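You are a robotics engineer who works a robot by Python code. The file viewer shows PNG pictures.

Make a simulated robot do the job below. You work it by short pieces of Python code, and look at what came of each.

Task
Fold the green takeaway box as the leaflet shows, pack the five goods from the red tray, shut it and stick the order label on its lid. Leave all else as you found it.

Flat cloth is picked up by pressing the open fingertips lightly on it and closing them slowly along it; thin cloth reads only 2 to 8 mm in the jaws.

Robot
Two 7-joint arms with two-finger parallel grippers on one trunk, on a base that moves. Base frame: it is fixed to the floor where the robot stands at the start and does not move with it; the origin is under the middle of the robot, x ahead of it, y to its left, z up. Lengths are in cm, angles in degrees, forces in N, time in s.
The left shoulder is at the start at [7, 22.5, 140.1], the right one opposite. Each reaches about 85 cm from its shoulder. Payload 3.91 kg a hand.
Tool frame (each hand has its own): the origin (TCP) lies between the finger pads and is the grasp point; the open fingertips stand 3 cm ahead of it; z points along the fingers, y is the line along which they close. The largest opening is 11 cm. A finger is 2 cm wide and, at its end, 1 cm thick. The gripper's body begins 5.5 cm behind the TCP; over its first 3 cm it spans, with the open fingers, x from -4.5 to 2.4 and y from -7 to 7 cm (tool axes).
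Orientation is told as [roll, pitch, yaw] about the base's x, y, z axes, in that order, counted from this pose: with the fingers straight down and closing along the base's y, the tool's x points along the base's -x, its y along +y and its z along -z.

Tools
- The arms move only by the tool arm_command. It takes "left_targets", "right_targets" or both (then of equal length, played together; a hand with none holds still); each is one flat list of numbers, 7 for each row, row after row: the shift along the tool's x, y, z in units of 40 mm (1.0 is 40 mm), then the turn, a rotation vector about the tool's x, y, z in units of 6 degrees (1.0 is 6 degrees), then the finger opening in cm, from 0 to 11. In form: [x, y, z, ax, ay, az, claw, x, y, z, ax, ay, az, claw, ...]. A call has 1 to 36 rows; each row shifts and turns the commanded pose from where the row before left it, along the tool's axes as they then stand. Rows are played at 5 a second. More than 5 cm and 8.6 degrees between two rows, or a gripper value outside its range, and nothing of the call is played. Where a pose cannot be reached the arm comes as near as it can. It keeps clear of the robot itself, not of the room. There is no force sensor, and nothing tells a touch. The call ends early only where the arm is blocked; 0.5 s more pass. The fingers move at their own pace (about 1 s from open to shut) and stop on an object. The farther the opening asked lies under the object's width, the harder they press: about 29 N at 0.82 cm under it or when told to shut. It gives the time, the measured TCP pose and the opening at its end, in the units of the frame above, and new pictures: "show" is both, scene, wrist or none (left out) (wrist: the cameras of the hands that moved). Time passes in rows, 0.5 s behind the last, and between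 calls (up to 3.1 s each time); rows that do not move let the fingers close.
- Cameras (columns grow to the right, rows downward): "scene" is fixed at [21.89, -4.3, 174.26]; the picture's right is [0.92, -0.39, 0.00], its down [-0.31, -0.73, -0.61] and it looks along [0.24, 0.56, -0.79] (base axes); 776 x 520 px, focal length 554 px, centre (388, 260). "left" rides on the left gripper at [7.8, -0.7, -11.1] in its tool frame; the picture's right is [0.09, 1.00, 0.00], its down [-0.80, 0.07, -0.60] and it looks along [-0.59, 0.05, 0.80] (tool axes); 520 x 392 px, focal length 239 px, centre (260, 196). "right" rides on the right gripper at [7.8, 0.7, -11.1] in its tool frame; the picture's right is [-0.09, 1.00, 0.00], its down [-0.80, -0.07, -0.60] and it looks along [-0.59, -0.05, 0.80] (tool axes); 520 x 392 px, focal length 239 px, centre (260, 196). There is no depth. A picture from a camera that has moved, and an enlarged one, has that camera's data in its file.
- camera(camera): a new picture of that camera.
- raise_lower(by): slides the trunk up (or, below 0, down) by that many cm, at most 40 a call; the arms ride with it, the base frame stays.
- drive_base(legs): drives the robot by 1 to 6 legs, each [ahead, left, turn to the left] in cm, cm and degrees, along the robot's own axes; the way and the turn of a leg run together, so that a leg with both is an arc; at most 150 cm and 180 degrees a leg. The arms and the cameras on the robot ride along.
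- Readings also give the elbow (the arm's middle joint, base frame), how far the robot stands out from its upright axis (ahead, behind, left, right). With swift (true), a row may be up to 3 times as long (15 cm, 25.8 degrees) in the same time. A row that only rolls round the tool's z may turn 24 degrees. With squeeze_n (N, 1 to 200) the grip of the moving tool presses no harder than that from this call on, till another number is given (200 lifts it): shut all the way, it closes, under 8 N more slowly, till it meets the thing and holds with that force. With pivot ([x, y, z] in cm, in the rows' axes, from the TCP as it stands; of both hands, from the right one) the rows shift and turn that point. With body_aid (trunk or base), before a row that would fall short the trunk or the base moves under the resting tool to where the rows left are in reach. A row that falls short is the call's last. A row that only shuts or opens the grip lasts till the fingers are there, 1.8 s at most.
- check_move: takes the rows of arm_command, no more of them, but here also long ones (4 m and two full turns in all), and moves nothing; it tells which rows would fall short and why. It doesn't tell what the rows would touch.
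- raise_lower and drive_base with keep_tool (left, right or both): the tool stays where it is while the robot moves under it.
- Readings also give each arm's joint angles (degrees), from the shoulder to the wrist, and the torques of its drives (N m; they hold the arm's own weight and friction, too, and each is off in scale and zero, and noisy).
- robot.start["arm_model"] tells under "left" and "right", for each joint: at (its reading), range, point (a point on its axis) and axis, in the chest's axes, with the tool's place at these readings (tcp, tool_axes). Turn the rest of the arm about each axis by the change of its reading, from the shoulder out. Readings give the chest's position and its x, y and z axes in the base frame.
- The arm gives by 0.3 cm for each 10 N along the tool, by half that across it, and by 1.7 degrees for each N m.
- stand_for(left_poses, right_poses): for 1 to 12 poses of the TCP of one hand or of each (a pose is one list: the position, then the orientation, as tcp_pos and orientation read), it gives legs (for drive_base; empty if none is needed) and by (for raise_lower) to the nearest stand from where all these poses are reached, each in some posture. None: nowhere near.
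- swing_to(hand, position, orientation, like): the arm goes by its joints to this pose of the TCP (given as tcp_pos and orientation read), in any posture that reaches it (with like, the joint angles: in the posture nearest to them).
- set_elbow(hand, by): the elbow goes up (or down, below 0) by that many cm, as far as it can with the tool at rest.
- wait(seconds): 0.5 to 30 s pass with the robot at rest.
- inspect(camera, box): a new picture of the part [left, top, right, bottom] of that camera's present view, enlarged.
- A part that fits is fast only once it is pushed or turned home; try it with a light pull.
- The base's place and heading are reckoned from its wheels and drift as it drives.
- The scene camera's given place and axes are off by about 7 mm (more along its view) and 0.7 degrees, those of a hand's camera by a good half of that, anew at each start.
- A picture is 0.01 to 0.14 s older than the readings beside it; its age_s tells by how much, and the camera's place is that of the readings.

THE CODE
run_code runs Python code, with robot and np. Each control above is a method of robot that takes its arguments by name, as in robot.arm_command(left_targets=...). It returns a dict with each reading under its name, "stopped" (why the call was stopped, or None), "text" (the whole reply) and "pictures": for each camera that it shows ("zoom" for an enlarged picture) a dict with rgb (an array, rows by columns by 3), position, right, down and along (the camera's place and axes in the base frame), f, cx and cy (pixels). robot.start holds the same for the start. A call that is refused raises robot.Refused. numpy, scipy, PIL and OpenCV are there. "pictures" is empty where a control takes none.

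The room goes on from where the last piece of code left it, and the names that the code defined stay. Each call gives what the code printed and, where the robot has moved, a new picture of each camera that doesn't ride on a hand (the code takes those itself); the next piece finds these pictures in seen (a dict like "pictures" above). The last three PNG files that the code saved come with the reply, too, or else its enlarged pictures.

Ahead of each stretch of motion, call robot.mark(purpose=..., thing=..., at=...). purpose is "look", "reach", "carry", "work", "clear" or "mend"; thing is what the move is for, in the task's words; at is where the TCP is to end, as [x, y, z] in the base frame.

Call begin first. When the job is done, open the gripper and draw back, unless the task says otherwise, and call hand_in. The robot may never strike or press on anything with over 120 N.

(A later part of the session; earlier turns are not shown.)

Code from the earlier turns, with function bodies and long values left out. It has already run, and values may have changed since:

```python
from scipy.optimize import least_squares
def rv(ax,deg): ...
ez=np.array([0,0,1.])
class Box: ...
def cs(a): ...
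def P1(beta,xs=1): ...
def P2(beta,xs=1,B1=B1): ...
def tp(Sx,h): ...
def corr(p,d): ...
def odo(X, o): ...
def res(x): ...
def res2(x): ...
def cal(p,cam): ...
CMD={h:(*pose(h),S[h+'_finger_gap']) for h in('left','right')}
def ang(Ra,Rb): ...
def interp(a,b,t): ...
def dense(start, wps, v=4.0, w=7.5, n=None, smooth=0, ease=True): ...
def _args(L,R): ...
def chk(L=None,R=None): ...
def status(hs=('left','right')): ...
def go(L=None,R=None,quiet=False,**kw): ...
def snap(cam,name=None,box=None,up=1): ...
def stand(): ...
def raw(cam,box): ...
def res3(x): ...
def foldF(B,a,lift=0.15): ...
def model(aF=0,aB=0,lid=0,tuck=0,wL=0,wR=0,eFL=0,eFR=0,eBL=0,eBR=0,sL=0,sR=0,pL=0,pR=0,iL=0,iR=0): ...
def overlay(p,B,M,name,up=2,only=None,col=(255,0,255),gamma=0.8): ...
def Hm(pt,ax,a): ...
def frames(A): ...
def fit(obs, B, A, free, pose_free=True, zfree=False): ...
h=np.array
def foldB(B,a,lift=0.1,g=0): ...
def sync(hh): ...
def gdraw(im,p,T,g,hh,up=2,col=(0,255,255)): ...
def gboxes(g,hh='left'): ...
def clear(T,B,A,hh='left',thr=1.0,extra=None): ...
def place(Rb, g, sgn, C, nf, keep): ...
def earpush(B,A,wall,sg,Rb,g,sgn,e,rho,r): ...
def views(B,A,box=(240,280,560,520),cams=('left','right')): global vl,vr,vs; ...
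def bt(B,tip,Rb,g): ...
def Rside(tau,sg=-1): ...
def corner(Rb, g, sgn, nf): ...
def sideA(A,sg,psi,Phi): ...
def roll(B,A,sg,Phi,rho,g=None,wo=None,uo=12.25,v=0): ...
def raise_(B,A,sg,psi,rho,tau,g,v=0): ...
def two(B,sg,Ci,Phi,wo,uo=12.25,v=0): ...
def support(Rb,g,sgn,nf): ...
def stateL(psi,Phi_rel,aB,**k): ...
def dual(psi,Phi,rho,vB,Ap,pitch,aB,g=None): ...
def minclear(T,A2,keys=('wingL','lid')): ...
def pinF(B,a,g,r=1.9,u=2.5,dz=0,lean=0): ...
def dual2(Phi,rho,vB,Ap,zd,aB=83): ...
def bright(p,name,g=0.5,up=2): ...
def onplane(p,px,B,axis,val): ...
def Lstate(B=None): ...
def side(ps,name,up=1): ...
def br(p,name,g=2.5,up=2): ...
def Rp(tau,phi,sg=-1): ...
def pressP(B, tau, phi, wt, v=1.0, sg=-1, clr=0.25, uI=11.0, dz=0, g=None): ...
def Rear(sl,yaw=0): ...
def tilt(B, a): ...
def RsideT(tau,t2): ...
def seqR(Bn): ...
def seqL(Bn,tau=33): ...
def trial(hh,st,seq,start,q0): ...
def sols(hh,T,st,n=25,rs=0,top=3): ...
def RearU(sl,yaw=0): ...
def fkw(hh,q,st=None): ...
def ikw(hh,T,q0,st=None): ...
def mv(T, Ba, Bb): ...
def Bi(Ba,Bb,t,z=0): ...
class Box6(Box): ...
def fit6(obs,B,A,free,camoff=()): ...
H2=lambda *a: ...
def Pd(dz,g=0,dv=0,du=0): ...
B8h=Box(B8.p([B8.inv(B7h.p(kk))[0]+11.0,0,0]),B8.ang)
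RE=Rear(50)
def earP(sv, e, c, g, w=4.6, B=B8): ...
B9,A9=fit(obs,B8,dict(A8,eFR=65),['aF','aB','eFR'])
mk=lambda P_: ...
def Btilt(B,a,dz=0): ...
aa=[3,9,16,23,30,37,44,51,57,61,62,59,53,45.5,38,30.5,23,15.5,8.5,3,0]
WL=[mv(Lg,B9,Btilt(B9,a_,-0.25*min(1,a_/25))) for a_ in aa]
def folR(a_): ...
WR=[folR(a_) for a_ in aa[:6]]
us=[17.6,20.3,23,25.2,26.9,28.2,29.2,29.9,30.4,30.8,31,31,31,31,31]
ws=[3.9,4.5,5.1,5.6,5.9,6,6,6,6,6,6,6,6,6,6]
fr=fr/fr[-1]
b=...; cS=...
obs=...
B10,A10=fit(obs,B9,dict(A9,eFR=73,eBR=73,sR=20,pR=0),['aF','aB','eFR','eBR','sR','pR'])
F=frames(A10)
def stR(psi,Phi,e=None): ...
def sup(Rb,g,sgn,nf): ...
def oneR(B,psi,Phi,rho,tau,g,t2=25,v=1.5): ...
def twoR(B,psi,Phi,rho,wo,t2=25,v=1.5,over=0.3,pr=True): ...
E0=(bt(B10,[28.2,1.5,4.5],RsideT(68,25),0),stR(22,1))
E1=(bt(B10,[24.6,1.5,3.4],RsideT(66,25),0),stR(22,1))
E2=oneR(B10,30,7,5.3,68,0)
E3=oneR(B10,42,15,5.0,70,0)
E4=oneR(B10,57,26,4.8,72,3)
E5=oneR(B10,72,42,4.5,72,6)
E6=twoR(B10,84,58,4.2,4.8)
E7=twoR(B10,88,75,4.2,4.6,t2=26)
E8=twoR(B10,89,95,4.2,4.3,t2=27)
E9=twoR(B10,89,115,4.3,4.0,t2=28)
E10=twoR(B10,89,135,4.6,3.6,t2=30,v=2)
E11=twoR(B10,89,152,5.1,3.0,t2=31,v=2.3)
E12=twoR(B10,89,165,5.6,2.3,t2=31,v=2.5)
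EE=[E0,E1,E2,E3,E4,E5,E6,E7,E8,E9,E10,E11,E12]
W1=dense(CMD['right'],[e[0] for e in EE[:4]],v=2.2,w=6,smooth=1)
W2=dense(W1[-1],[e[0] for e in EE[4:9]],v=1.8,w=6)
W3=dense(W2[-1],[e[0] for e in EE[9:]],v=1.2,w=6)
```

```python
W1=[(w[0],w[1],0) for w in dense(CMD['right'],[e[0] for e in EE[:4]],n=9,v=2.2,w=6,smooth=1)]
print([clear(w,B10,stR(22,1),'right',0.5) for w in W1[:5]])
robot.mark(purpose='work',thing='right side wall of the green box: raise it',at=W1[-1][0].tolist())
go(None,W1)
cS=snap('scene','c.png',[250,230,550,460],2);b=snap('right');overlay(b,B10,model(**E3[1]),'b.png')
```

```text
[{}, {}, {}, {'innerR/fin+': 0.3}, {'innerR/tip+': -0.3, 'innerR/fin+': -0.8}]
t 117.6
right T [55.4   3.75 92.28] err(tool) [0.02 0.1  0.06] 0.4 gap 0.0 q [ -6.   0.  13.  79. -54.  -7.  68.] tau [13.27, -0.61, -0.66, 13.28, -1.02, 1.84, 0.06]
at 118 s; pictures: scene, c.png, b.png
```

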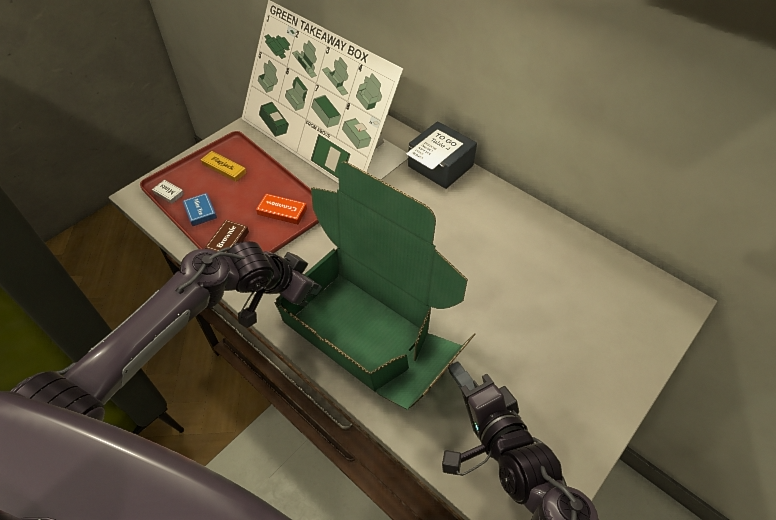

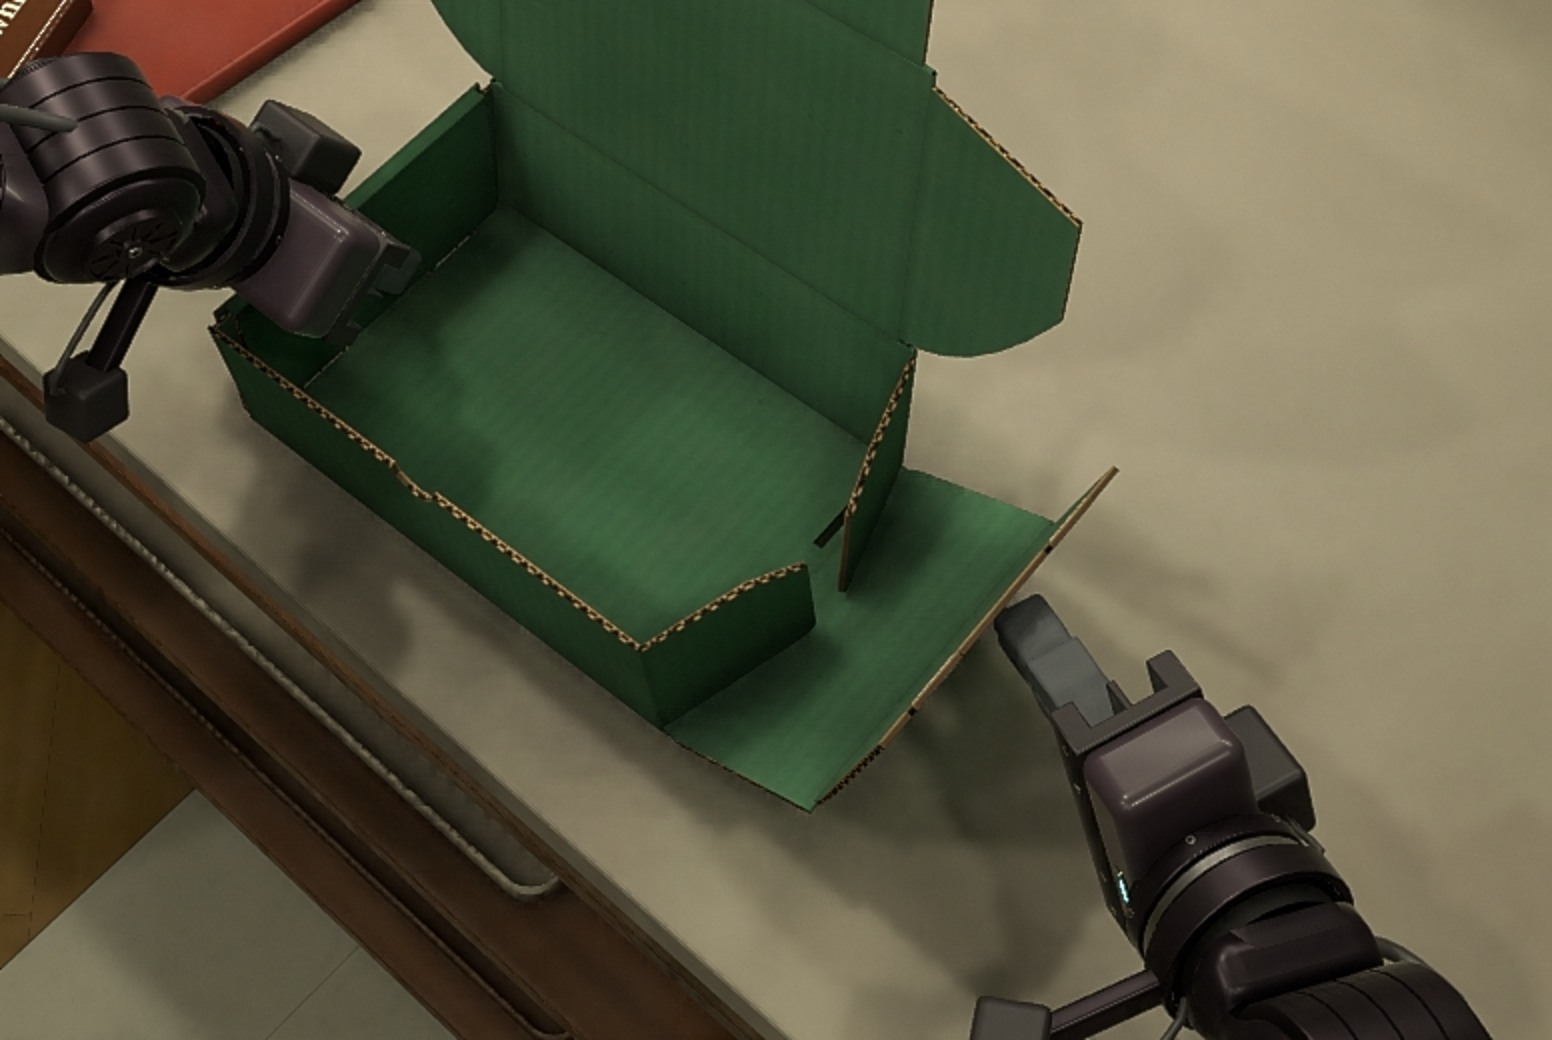

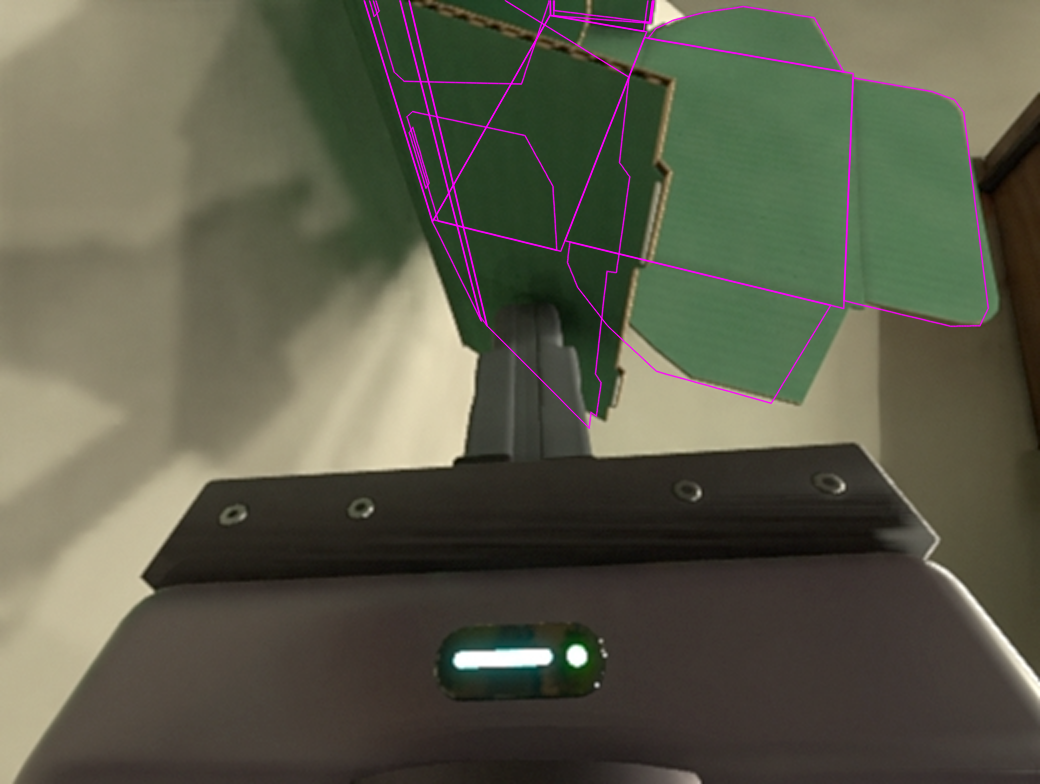

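```python
obs=[(cS,'innerR',(27.62,7.05,0),H2(1116,468)),(cS,'innerR',(27.62,-7.05,0),H2(880,748)),(cS,'outerR',(19.55,-7.73,0),H2(810,811)),(cS,'outerR',(19.55,7.73,0),H2(1051,520)),(cS,'base',(11.7,7.73,0),H2(908,467)),(cS,'base',(11.7,-7.73,0),H2(664,730)),
 (cS,'base',(10.95,2.43,.14),H2(813,541)),(cS,'outerL',(-19.55,7.73,0),H2(477,85)),(cS,'base',(-11.7,-7.73,0),H2(248,417)),(cS,'back',(11.55,15.33,0),H2(914,348)),(cS,'front',(-11.55,-15.21,0),H2(211,329)),
 (cS,'earFR',(18.68,-13.5,0),H2(804,567)),(cS,'earFR',(18.68,-8.3,0),H2(815,622)),(cS,'front',(11.55,-15.21,0),H2(641,648)),(cS,'earBR',(18.68,13.5,0),H2(848,516)),(cS,'earBR',(18.68,8.3,0),H2(844,590)),
 (b,'innerR',(27.62,7.05,0),H2(608,420)),(b,'innerR',(27.62,-7.05,0),H2(672,80)),(b,'outerR',(19.55,7.73,-.14),H2(463,343))]
B11,A11=fit6(obs,B10,dict(A10,sR=25,pR=24,iR=20),['aF','aB','eFR','eBR','sR','pR','iR'])
F=frames(A11);print((F['earFR']@h([18.35,-7.95,-.14,1]))[:3],(F['earBR']@h([18.35,7.95,-.14,1]))[:3])
overlay(cS,B11,model(**A11),'a.png');overlay(b,B11,model(**A11),'b.png')
z=snap('scene',None,[385,335,445,390]);br(z,'c.png',3,1.5)
```

```text
T [54.44 27.51 82.88] rot [-0.6 -3.1  0.5] {'aF': 84.4, 'aB': 85.7, 'eFR': 72.3, 'eBR': 72.9, 'sR': 23.5, 'pR': 35.4, 'iR': 10.0} off [] res [ 4.  -0.2  5.  -0.8  0.7 -2.4  1.5 -0.7 -0.9 -0.7  1.1  1.3  0.2  0.1 -0.5 -1.   0.8  1.3  0.2  1.  -2.3 -0.4  0.8 -1.4  0.1  0.3 -0.4 -0.1  0.5
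 -0.3 -0.6  0.4 -2.2  0.6  0.1 -1.2 -0.6 -1.4]
[13.75 -1.28  0.93] [13.69  1.23  0.78]
at 118 s; pictures: a.png, b.png, c.png
```

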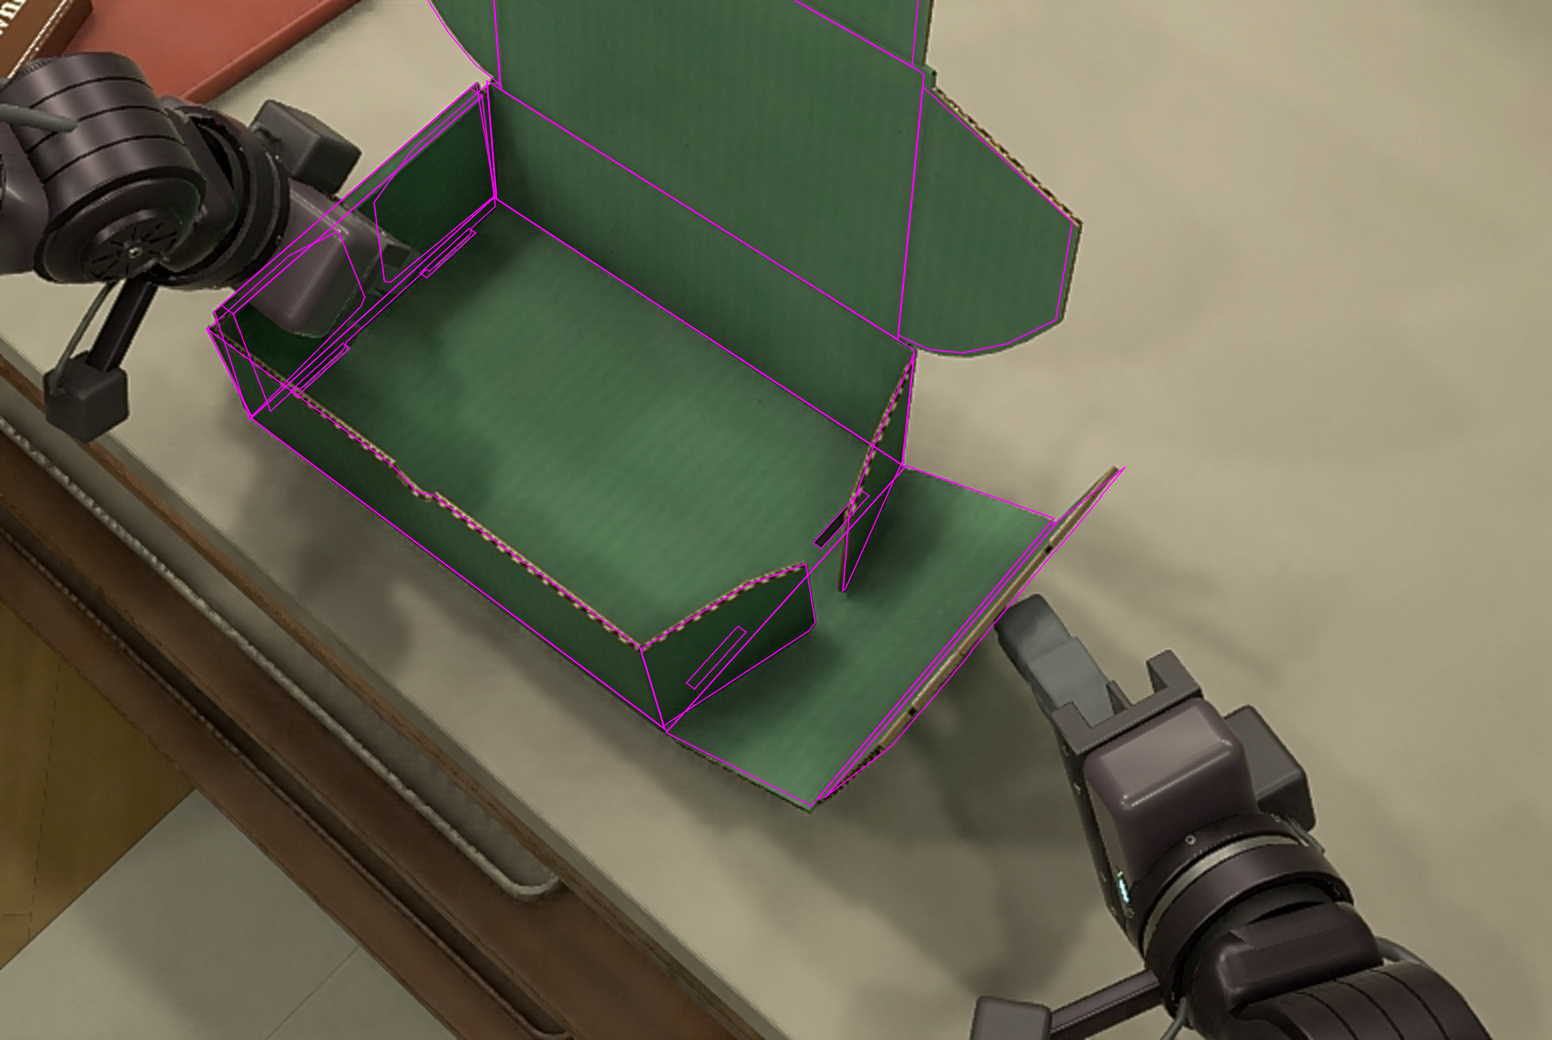

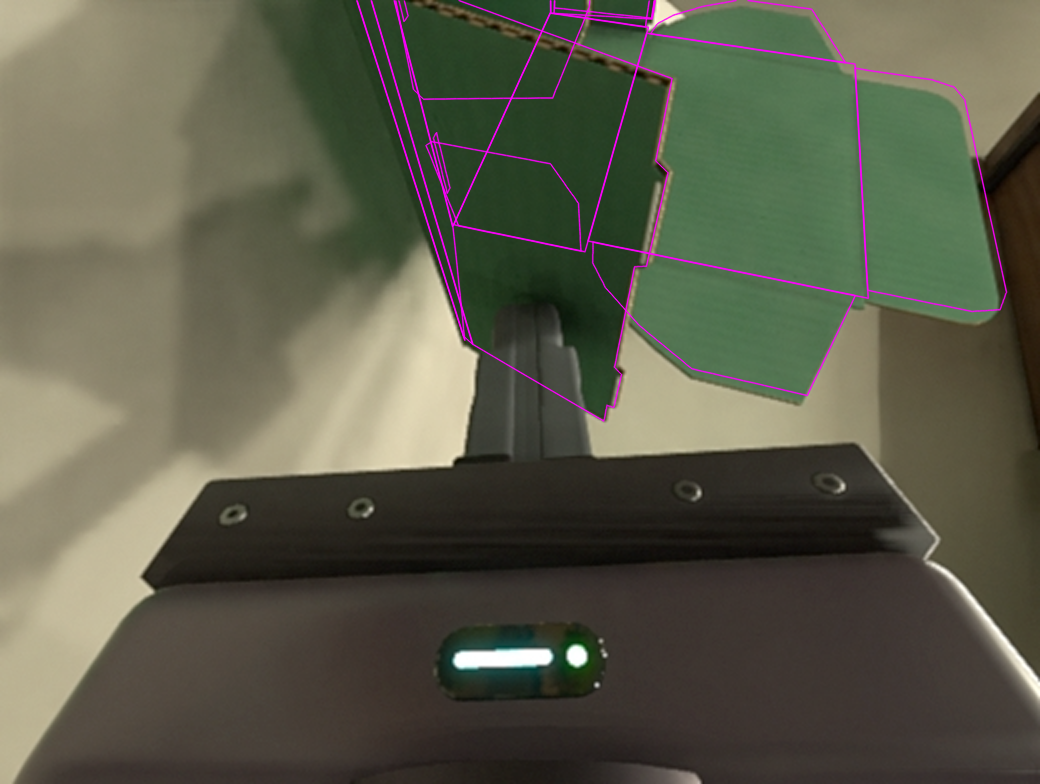

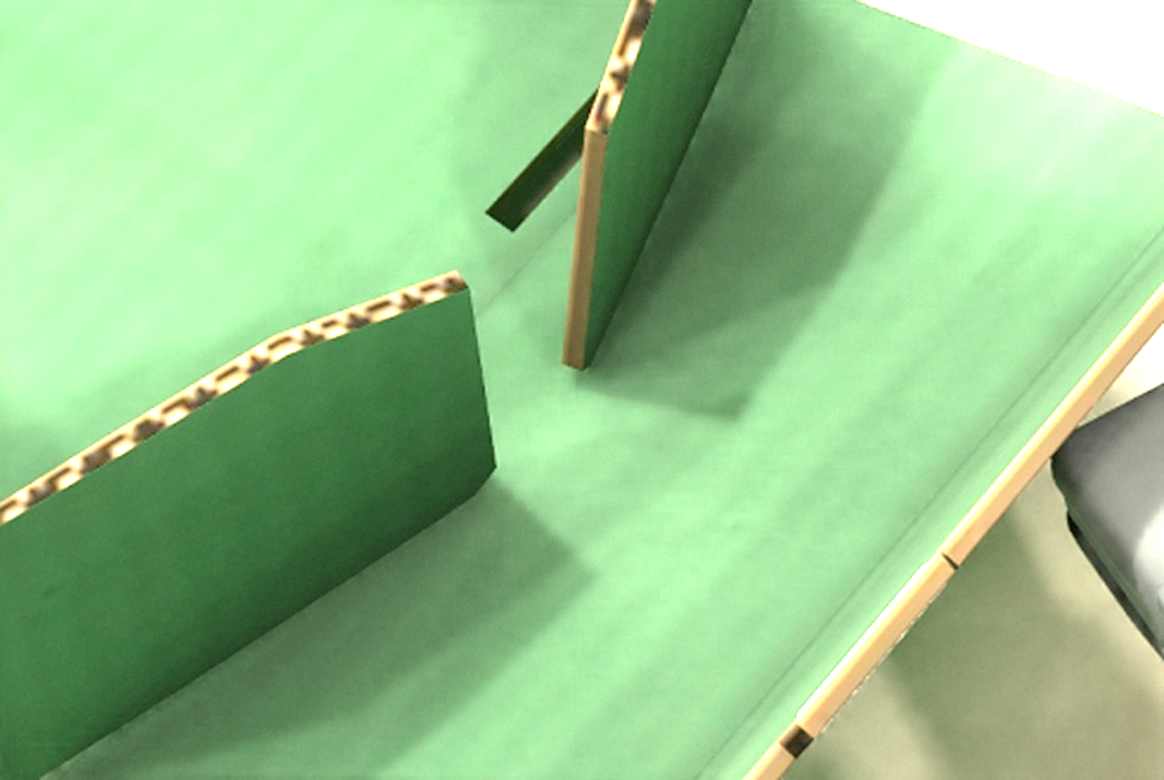

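```python
def oneA(B,A,rho,tau,g,t2=25,v=1.5):
    F=frames(A)['innerR'];C=(F@h([20.25+rho,0,-0.15,1]))[:3];nf=-F[:3,2];Rb=B10.R@RsideT(tau,t2);Rb=B.R.T@Rb
    t=C-sup(Rb,g,1,nf);t[1]=v;return bt(B,t,Rb,g)
Ta=oneA(B11,dict(A11,sR=25,pR=36,iR=26),4.2,70,0);Tb=oneA(B11,dict(A11,sR=26,pR=46,iR=34),3.4,70,0)
print([np.round(B10.inv(T_[0]+3*T_[1][:,2]),1) for T_ in (CMD['right'],Ta,Tb)])
print(clear(Tb,B11,dict(A11,sR=26,pR=46,iR=34),'right',1.0))
robot.mark(purpose='work',thing='right side wall of the green box: raise it',at=Tb[0].tolist())
go(None,dense(CMD['right'],[Ta,Tb],n=5,smooth=1));status(['left'])
cS=snap('scene','c.png',[250,230,550,460],2);b=snap('right');br(b,'b.png',1.6,2)
```

```text
[array([21.5,  1.5,  9.2]), array([19.9,  1.7,  9.3]), array([18.4,  1.6,  8.8])]
{'innerR/tip+': -0.0, 'innerR/tip-': -0.0}
t 119.0
right T [55.59  6.68 92.02] err(tool) [-0.15  0.13 -0.01] 0.5 gap 0.0 q [ -4.  -2.  11.  77. -51.  -8.  66.] tau [14.06, -1.77, -1.67, 12.84, -0.9, 1.43, 0.22]
left T [53.42 39.27 87.27] err(tool) [ 0.12  0.27 -0.02] 0.6 gap 0.93 q [ 17.  16. -12.  64. -29. -39.  20.] tau [9.05, 1.67, 2.52, 5.9, -0.23, 0.25, -0.34]
at 119 s; pictures: scene, c.png, b.png
```

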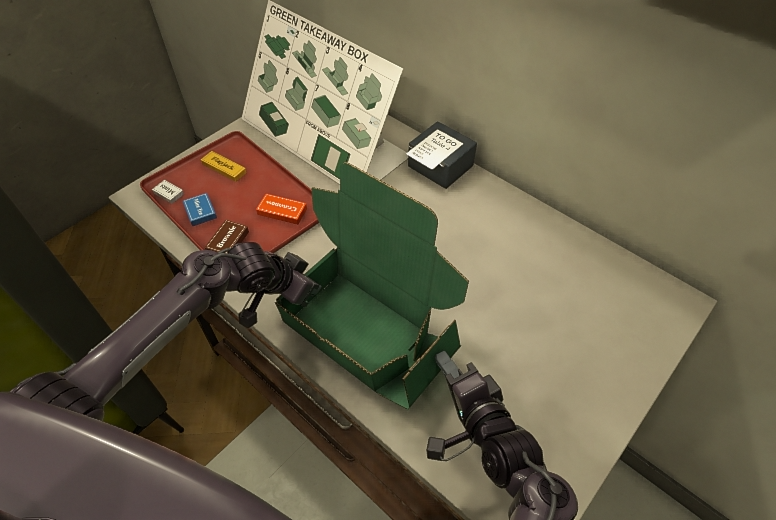

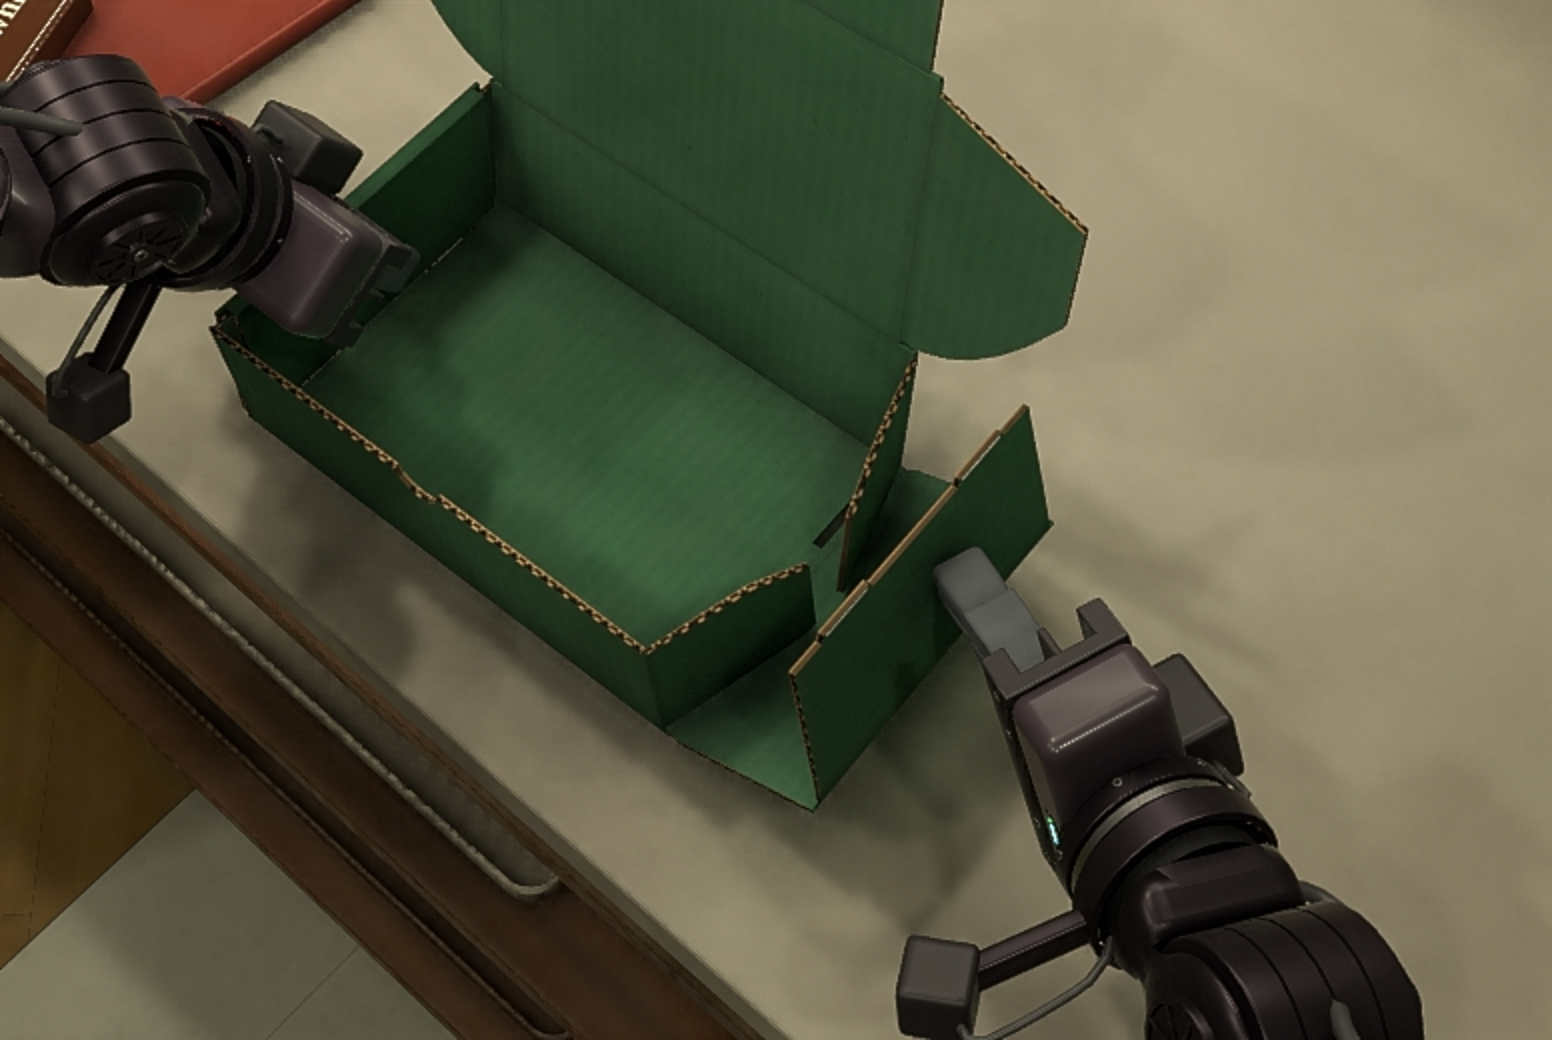

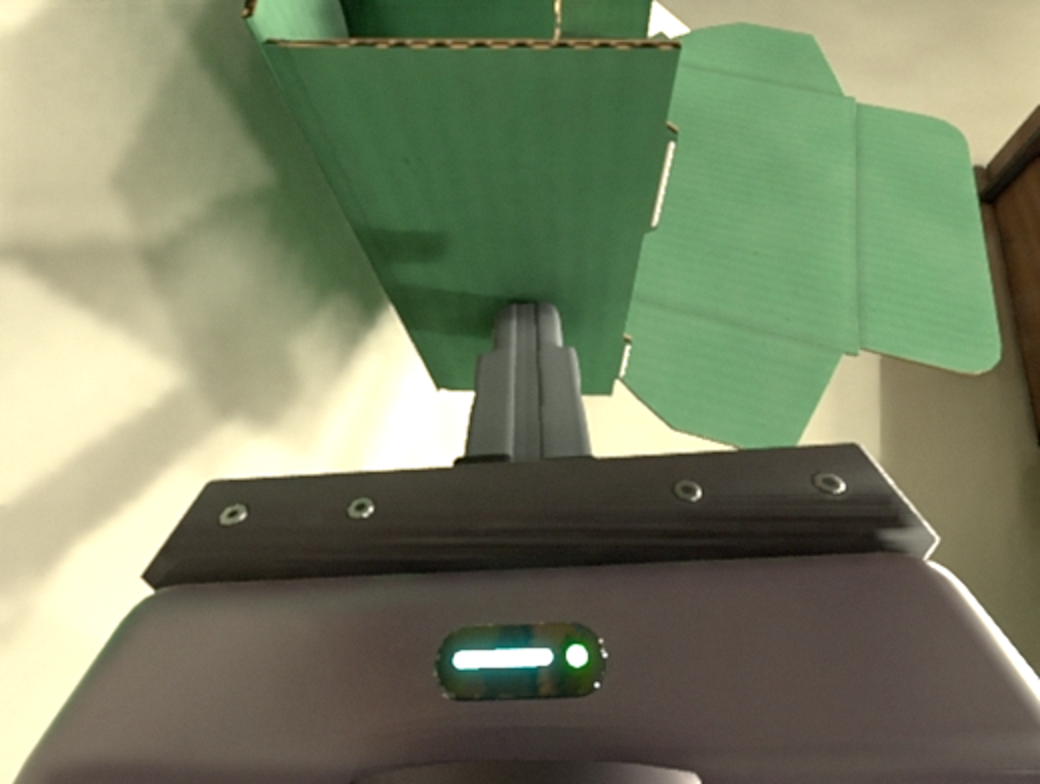

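```python
def stR(psi,Phi,e=None):
    e=e if e is not None else float(np.interp(psi,[22,35,50,70,90],[72,81,86,88,90]));k=np.interp(Phi,[0,120,180],[.58,.58,.5])
    return dict(A10,sR=psi,pR=Phi*k,iR=Phi*(1-k),eFR=e,eBR=e)
def rot_i(Ra_,Rb_,f): return interp((ez*0,Ra_,0),(ez*0,Rb_,0),f)[1]
def tipP(B,T): return np.round(B.inv(T[0]+3*T[1][:,2]),1)
Rc0=B10.R.T@CMD['right'][1];Rin=Rear(32)
print(ang(Rc0,Rin))
# way to the ears
pts=[(19.4,1.5,9.0),(21.3,1.4,9.4),(23.2,1.3,10.2),(24.4,1.1,11.4),(24.7,.9,12.6),(24.3,.7,13.4),(23.4,.5,13.7),(22.2,.4,13.4),(20.9,.3,12.4),(19.6,.2,11),(18.3,.1,9.3),(17,0,7.5),(15.6,0,5.9),(14,0,5.0),(12.2,0,4.8)]
fr=np.cumsum([.3,.7,1,1,1,1,1,1,1,1,1,1,1,.7,.3]);fr/=fr[-1]
gs=[0,0,0,0,0,0,0,1.5,3.5,5.5,7.5,7.5,7.5,7.5,7.5]
Wa=[bt(B10,p_,rot_i(Rc0,Rin,f_),g_) for p_,f_,g_ in zip(pts,fr,gs)]
for w in Wa[2:]: print(tipP(B10,w),clear(w,B10,stR(22,35),'right',1.2))
print(max(ang(a_[1],b_[1]) for a_,b_ in zip(Wa[:-1],Wa[1:])))
def folR(a_):
    sl=32+a_*18/37;c_,s_=cs(sl);Q=rv([0,1,0],a_);lead=h([11.5,0,5.35]);pt=h([11.7,0,0.]);t=pt+Q@(lead-pt)+h([c_,0,-s_]);return bt(B10,t,Rear(sl),7.5)
a1=[3,9,16,23,30,37];Wb=[folR(a_) for a_ in a1]
Rout=RsideT(55,25)
pts=[(17.6,0,4.2),(20,0,5.4),(22.4,.1,6.6),(24.8,.3,7.5),(27,.5,7.7),(28.8,.7,7.2),(29.8,.9,6.2),(30.1,1.1,5),(29.8,1.3,3.9),(29,1.4,3.0),(27.8,1.5,2.4),(26.4,1.5,2.1)]
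fr=np.cumsum([.6,1,1,1,1,1,1,1,1,1,1,.8]);fr/=fr[-1]
gs=[7.5,5.5,3.5,1.5,0,0,0,0,0,0,0,0];a2=[42,45,47,48,48,48,48,48,48,48,48,48]
Wc=[bt(B10,p_,rot_i(Rear(50),Rout,f_),g_) for p_,f_,g_ in zip(pts,fr,gs)]
for w,a_ in zip(Wb+Wc,a1+a2): print(a_,tipP(B10,w),clear(w,Btilt(B10,a_),stR(max(22,a_),35,92),'right',1.2))
print(max(ang(a_[1],b_[1]) for a_,b_ in zip(Wc[:-1],Wc[1:])))
Lg=bt(B8h,[-11.42,1.2,2.7],Rp(33,0),0.4)
Lt=lambda a_:mv(Lg,B9,Btilt(B9,a_,-0.6*min(1,a_/35)))
WR=Wa+Wb+Wc;WL=[Lg]*len(Wa)+[Lt(a_) for a_ in a1+a2];chk(WL,WR)
```

```text
105.8431455207314
[23.2  1.3 10.2] {'innerR/tip+': 0.3, 'innerR/tip-': -0.3}
[24.4  1.1 11.4] {}
[24.7  0.9 12.6] {}
[24.3  0.7 13.4] {}
[23.4  0.5 13.7] {}
[22.2  0.4 13.4] {}
[20.9  0.3 12.4] {}
[19.6  0.2 11. ] {'innerR/tip-': 0.8, 'innerR/fin-': 0.5}
[18.3  0.1  9.3] {'innerR/tip-': 1.0, 'innerR/fin-': 0.5}
[17.  -0.   7.5] {'innerR/fin-': 1.2}
[15.6  0.   5.9] {}
[14. -0.  5.] {'earBR/tip-': 0.2, 'earFR/tip+': 0.0, 'earFR/fin+': 1.1}
[12.2  0.   4.8] {'earBR/tip-': -0.6, 'earBR/fin-': -0.4, 'earFR/tip+': -0.6, 'earFR/fin+': -0.4}
8.141780424671655
3 [12.6 -0.   4.8] {'earBR/tip-': 0.0, 'earBR/fin-': 1.0, 'earFR/tip+': -0.0, 'earFR/fin+': 1.0}
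9 [13.1  0.   4.7] {'earBR/tip-': 0.0, 'earBR/fin-': 0.9, 'earFR/tip+': -0.0, 'earFR/fin+': 0.9}
16 [13.8 -0.   4.6] {'earBR/tip-': 0.0, 'earBR/fin-': 0.8, 'earFR/tip+': -0.0, 'earFR/fin+': 0.8}
23 [14.3  0.   4.3] {'earBR/tip-': -0.0, 'earBR/fin-': 0.7, 'earFR/tip+': -0.0, 'earFR/fin+': 0.7}
30 [14.9  0.   4. ] {'earBR/tip-': -0.0, 'earBR/fin-': 0.5, 'earFR/tip+': -0.0, 'earFR/fin+': 0.5}
37 [15.4 -0.   3.6] {'earBR/tip-': -0.0, 'earBR/fin-': 0.4, 'earFR/tip+': -0.0, 'earFR/fin+': 0.4}
42 [17.6 -0.   4.2] {'earBR/tip-': 1.1, 'earFR/tip+': 0.3}
45 [20.  -0.   5.4] {}
47 [22.4  0.1  6.6] {}
48 [24.8  0.3  7.5] {}
48 [27.   0.5  7.7] {}
48 [28.8  0.7  7.2] {}
48 [29.8  0.9  6.2] {}
48 [30.1  1.1  5. ] {}
48 [29.8  1.3  3.9] {}
48 [29.   1.4  3. ] {}
48 [27.8  1.5  2.4] {}
48 [26.4  1.5  2.1] {'innerR/tip+': 0.9, 'innerR/fin+': 0.5, 'table/tip-': 1.2}
8.231663659320894
check 33 rows: every row is in reach
at 119 s; pictures: scene
```

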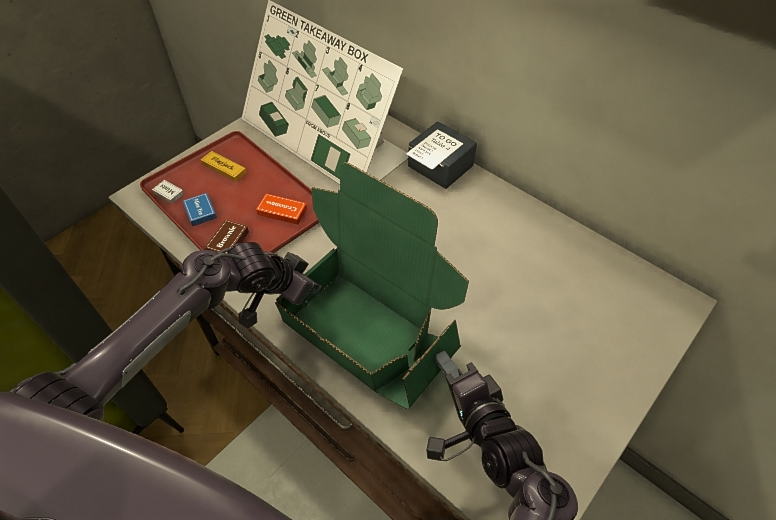

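```python
pts=[(19.4,1.5,9.0),(21.3,1.4,9.3),(23.1,1.3,9.9),(24.3,1.1,11.2),(24.4,.9,12.5),(23.7,.7,13.3),(22.5,.5,13.5),(21.1,.4,13.1),(19.8,.3,12.2),(18.5,.2,10.8),(17.3,.1,9.2),(16.2,0,7.5),(15.1,0,5.9),(13.7,0,5.0),(12.35,0,4.8)]
fr=np.cumsum([.3,.7,1,1,1,1,1,1,1,1,1,1,1,.7,.3]);fr/=fr[-1]
gs=[0,0,0,0,0,0,0,1.5,3.5,5.5,7.5,7.5,7.5,7.5,7.5]
Wa=[bt(B10,p_,rot_i(Rc0,Rin,f_),g_) for p_,f_,g_ in zip(pts,fr,gs)]
print([clear(w,B10,stR(22,38),'right',0.6) for w in Wa[3:]])
if chk(None,Wa):
    robot.mark(purpose='mend',thing='right ears of the green box: hold them in again, the side wall caught under them',at=Wa[-1][0].tolist())
    go(None,Wa)
    cS=snap('scene','c.png',[250,230,550,460],2);b=snap('right');br(b,'b.png',1.6,2)
```

```text
[{}, {}, {}, {}, {}, {}, {}, {}, {}, {}, {'earBR/tip-': -0.0, 'earFR/tip+': -0.2}, {'earBR/tip-': -0.6, 'earBR/fin-': -0.3, 'earFR/tip+': -0.6, 'earFR/fin+': -0.3}]
check 15 rows: every row is in reach
t 122.5
right T [54.76 13.77 89.52] err(tool) [-0.06  0.14 -0.04] 0.2 gap 7.53 q [ 28.  14. -33.  64. -56. -33.  13.] tau [21.57, -1.53, 4.01, 10.7, 0.45, 0.71, 0.01]
at 123 s; pictures: scene, c.png, b.png
```

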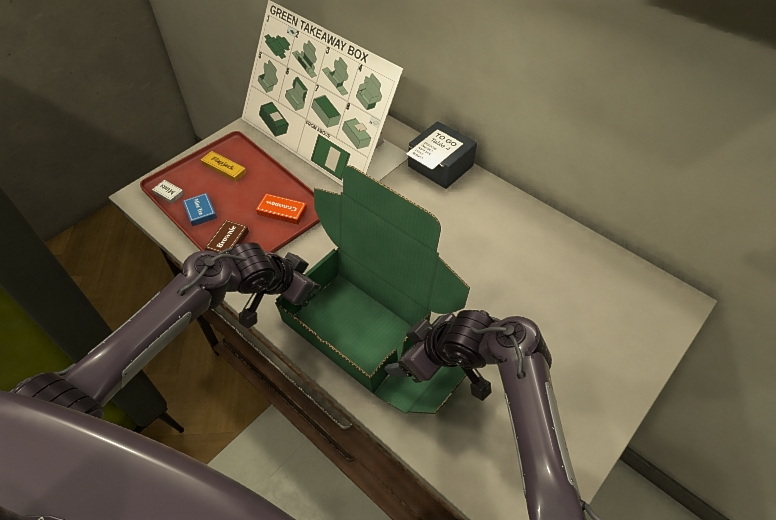

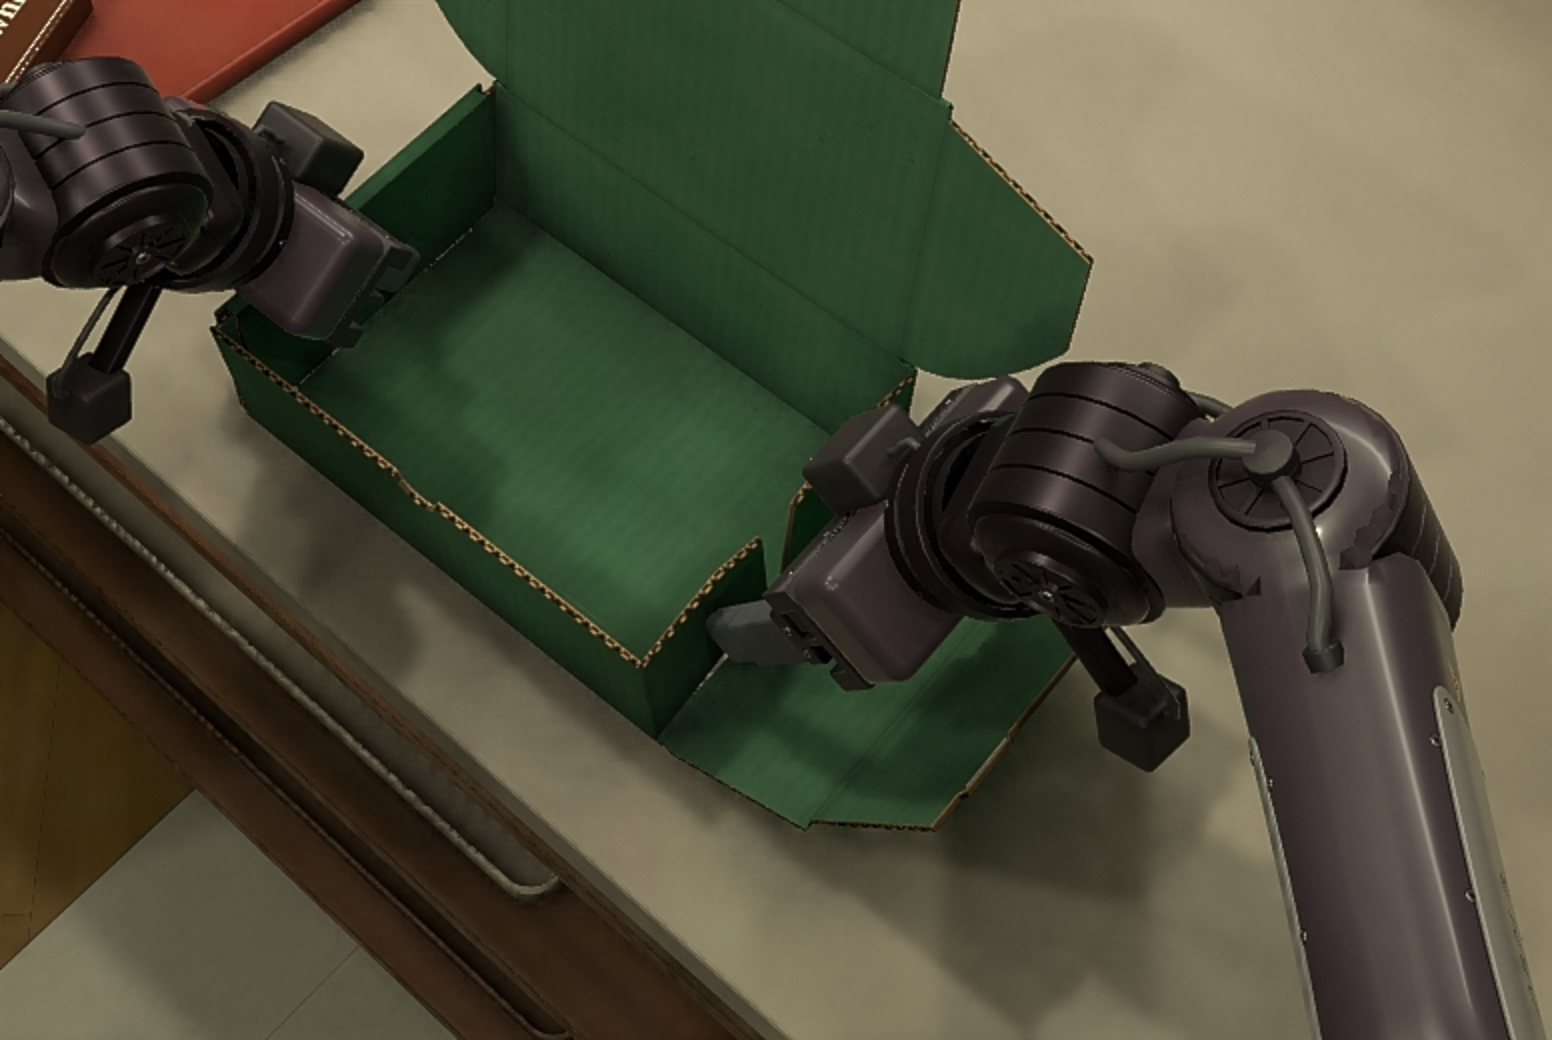

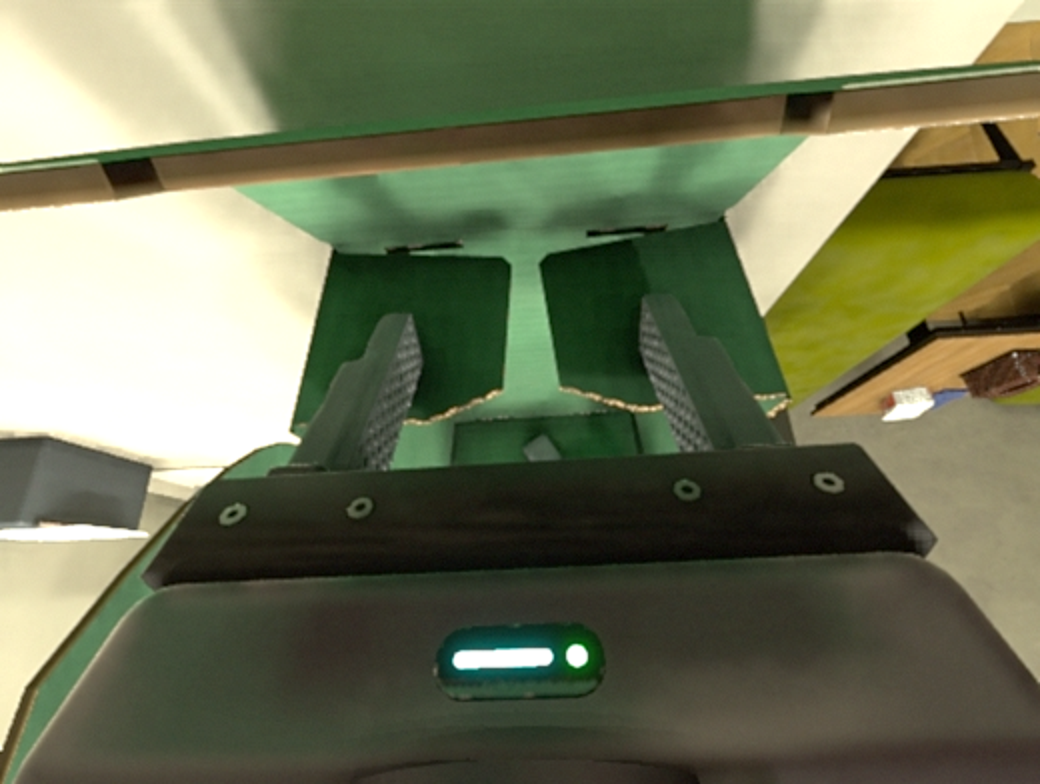

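```python
obs=[(cS,'innerR',(27.62,-7.05,0),H2(935,829)),(cS,'outerR',(19.55,-7.73,0),H2(806,828)),(cS,'base',(11.7,-7.73,0),H2(660,743)),
 (cS,'outerL',(-19.55,7.73,0),H2(480,86)),(cS,'base',(-11.7,-7.73,0),H2(244,414)),(cS,'back',(11.55,15.33,0),H2(914,369)),(cS,'front',(11.55,-15.21,0),H2(643,666)),
 (b,'innerR',(27.62,2.5,0),H2(162,172)),(b,'innerR',(27.62,-2.5,0),H2(783,112))]
B12,A12=fit(obs,B10,stR(22,33,97),['aF','aB','sR','pR'])
Ph=A12['pR']+A12['iR'];print(Ph)
a2=[42,46,49,52,54,55,55,55,55,55,55,55]
Wb=[folR(a_) for a_ in a1]
pts=[(17.6,0,4.0),(20,0,5.0),(22.4,.1,6.1),(24.8,.3,6.9),(27,.5,7.0),(28.8,.7,6.5),(29.9,.9,5.6),(30.2,1.1,4.5),(29.9,1.3,3.4),(29.1,1.4,2.6),(27.9,1.5,2.0),(26.5,1.5,1.7)]
fr=np.cumsum([.6,1,1,1,1,1,1,1,1,1,1,.8]);fr/=fr[-1]
gs=[7.5,5.5,3.5,1.5,0,0,0,0,0,0,0,0];Rout=RsideT(52,25)
Wc=[bt(B10,p_,rot_i(Rear(50),Rout,f_),g_) for p_,f_,g_ in zip(pts,fr,gs)]
for w,a_ in zip(Wb+Wc,a1+a2):
    for lag in (0,4):
        cl={k:v for k,v in clear(w,Btilt(B12,a_),stR(max(A12['sR'],a_-lag),Ph,92),'right',0.8).items() if 'ear' not in k}
        if cl:print(a_,lag,tipP(B10,w),cl)
WR=Wb+Wc;WL=[Lt(a_) for a_ in a1+a2];ok=chk(WL,WR)
```

```text
T [54.44 27.82 82.11] ang-TA -88.41 {'aF': 85.8, 'aB': 84.7, 'sR': 23.0, 'pR': 16.5} res cm [-0.07  0.01 -0.07 -0.01 -0.06  0.06 -0.04 -0.04  0.07  0.06  0.07  0.07 -0.01 -0.01 -0.05 -0.03 -0.37  0.01]
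30.315892200648186
55 4 [27.9  1.5  2. ] {'innerR/tip+': 0.4}
55 0 [26.5  1.5  1.7] {'innerR/tip+': 0.7, 'innerR/fin+': 0.3}
55 4 [26.5  1.5  1.7] {'innerR/tip+': -0.3, 'innerR/fin+': 0.6, 'innerR/tip-': 0.7}
check 18 rows: every row is in reach
at 123 s; pictures: scene
```

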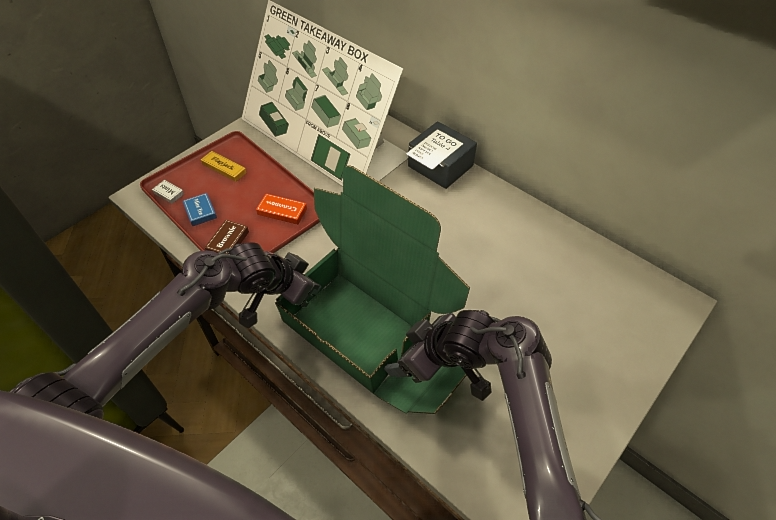

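```python
robot.mark(purpose='mend',thing='right side wall of the green box: fold it past the ears against the table, and get under it',at=WR[-1][0].tolist())
go(WL,WR)
cS=snap('scene','c.png',[290,210,590,440],2);b=snap('right');br(b,'b.png',1.6,2)
```

```text
t 126.6
left T [ 53.96  25.02 103.68] err(tool) [-0.02  0.3  -0.1 ] 1.2 gap 0.97 q [  57.   20. -102.   87.   32.  -96.   18.] tau [6.45, -2.71, 5.47, 1.91, -0.2, -0.23, -0.35]
right T [55.58 -1.18 85.6 ] err(tool) [-0.16 -0.05 -0.2 ] 0.6 gap 0.02 q [ -8.   6.   8.  77. -44. -15.  62.] tau [10.47, 0.66, -0.12, 11.31, -0.63, 0.96, 0.0]
at 127 s; pictures: scene, c.png, b.png
```

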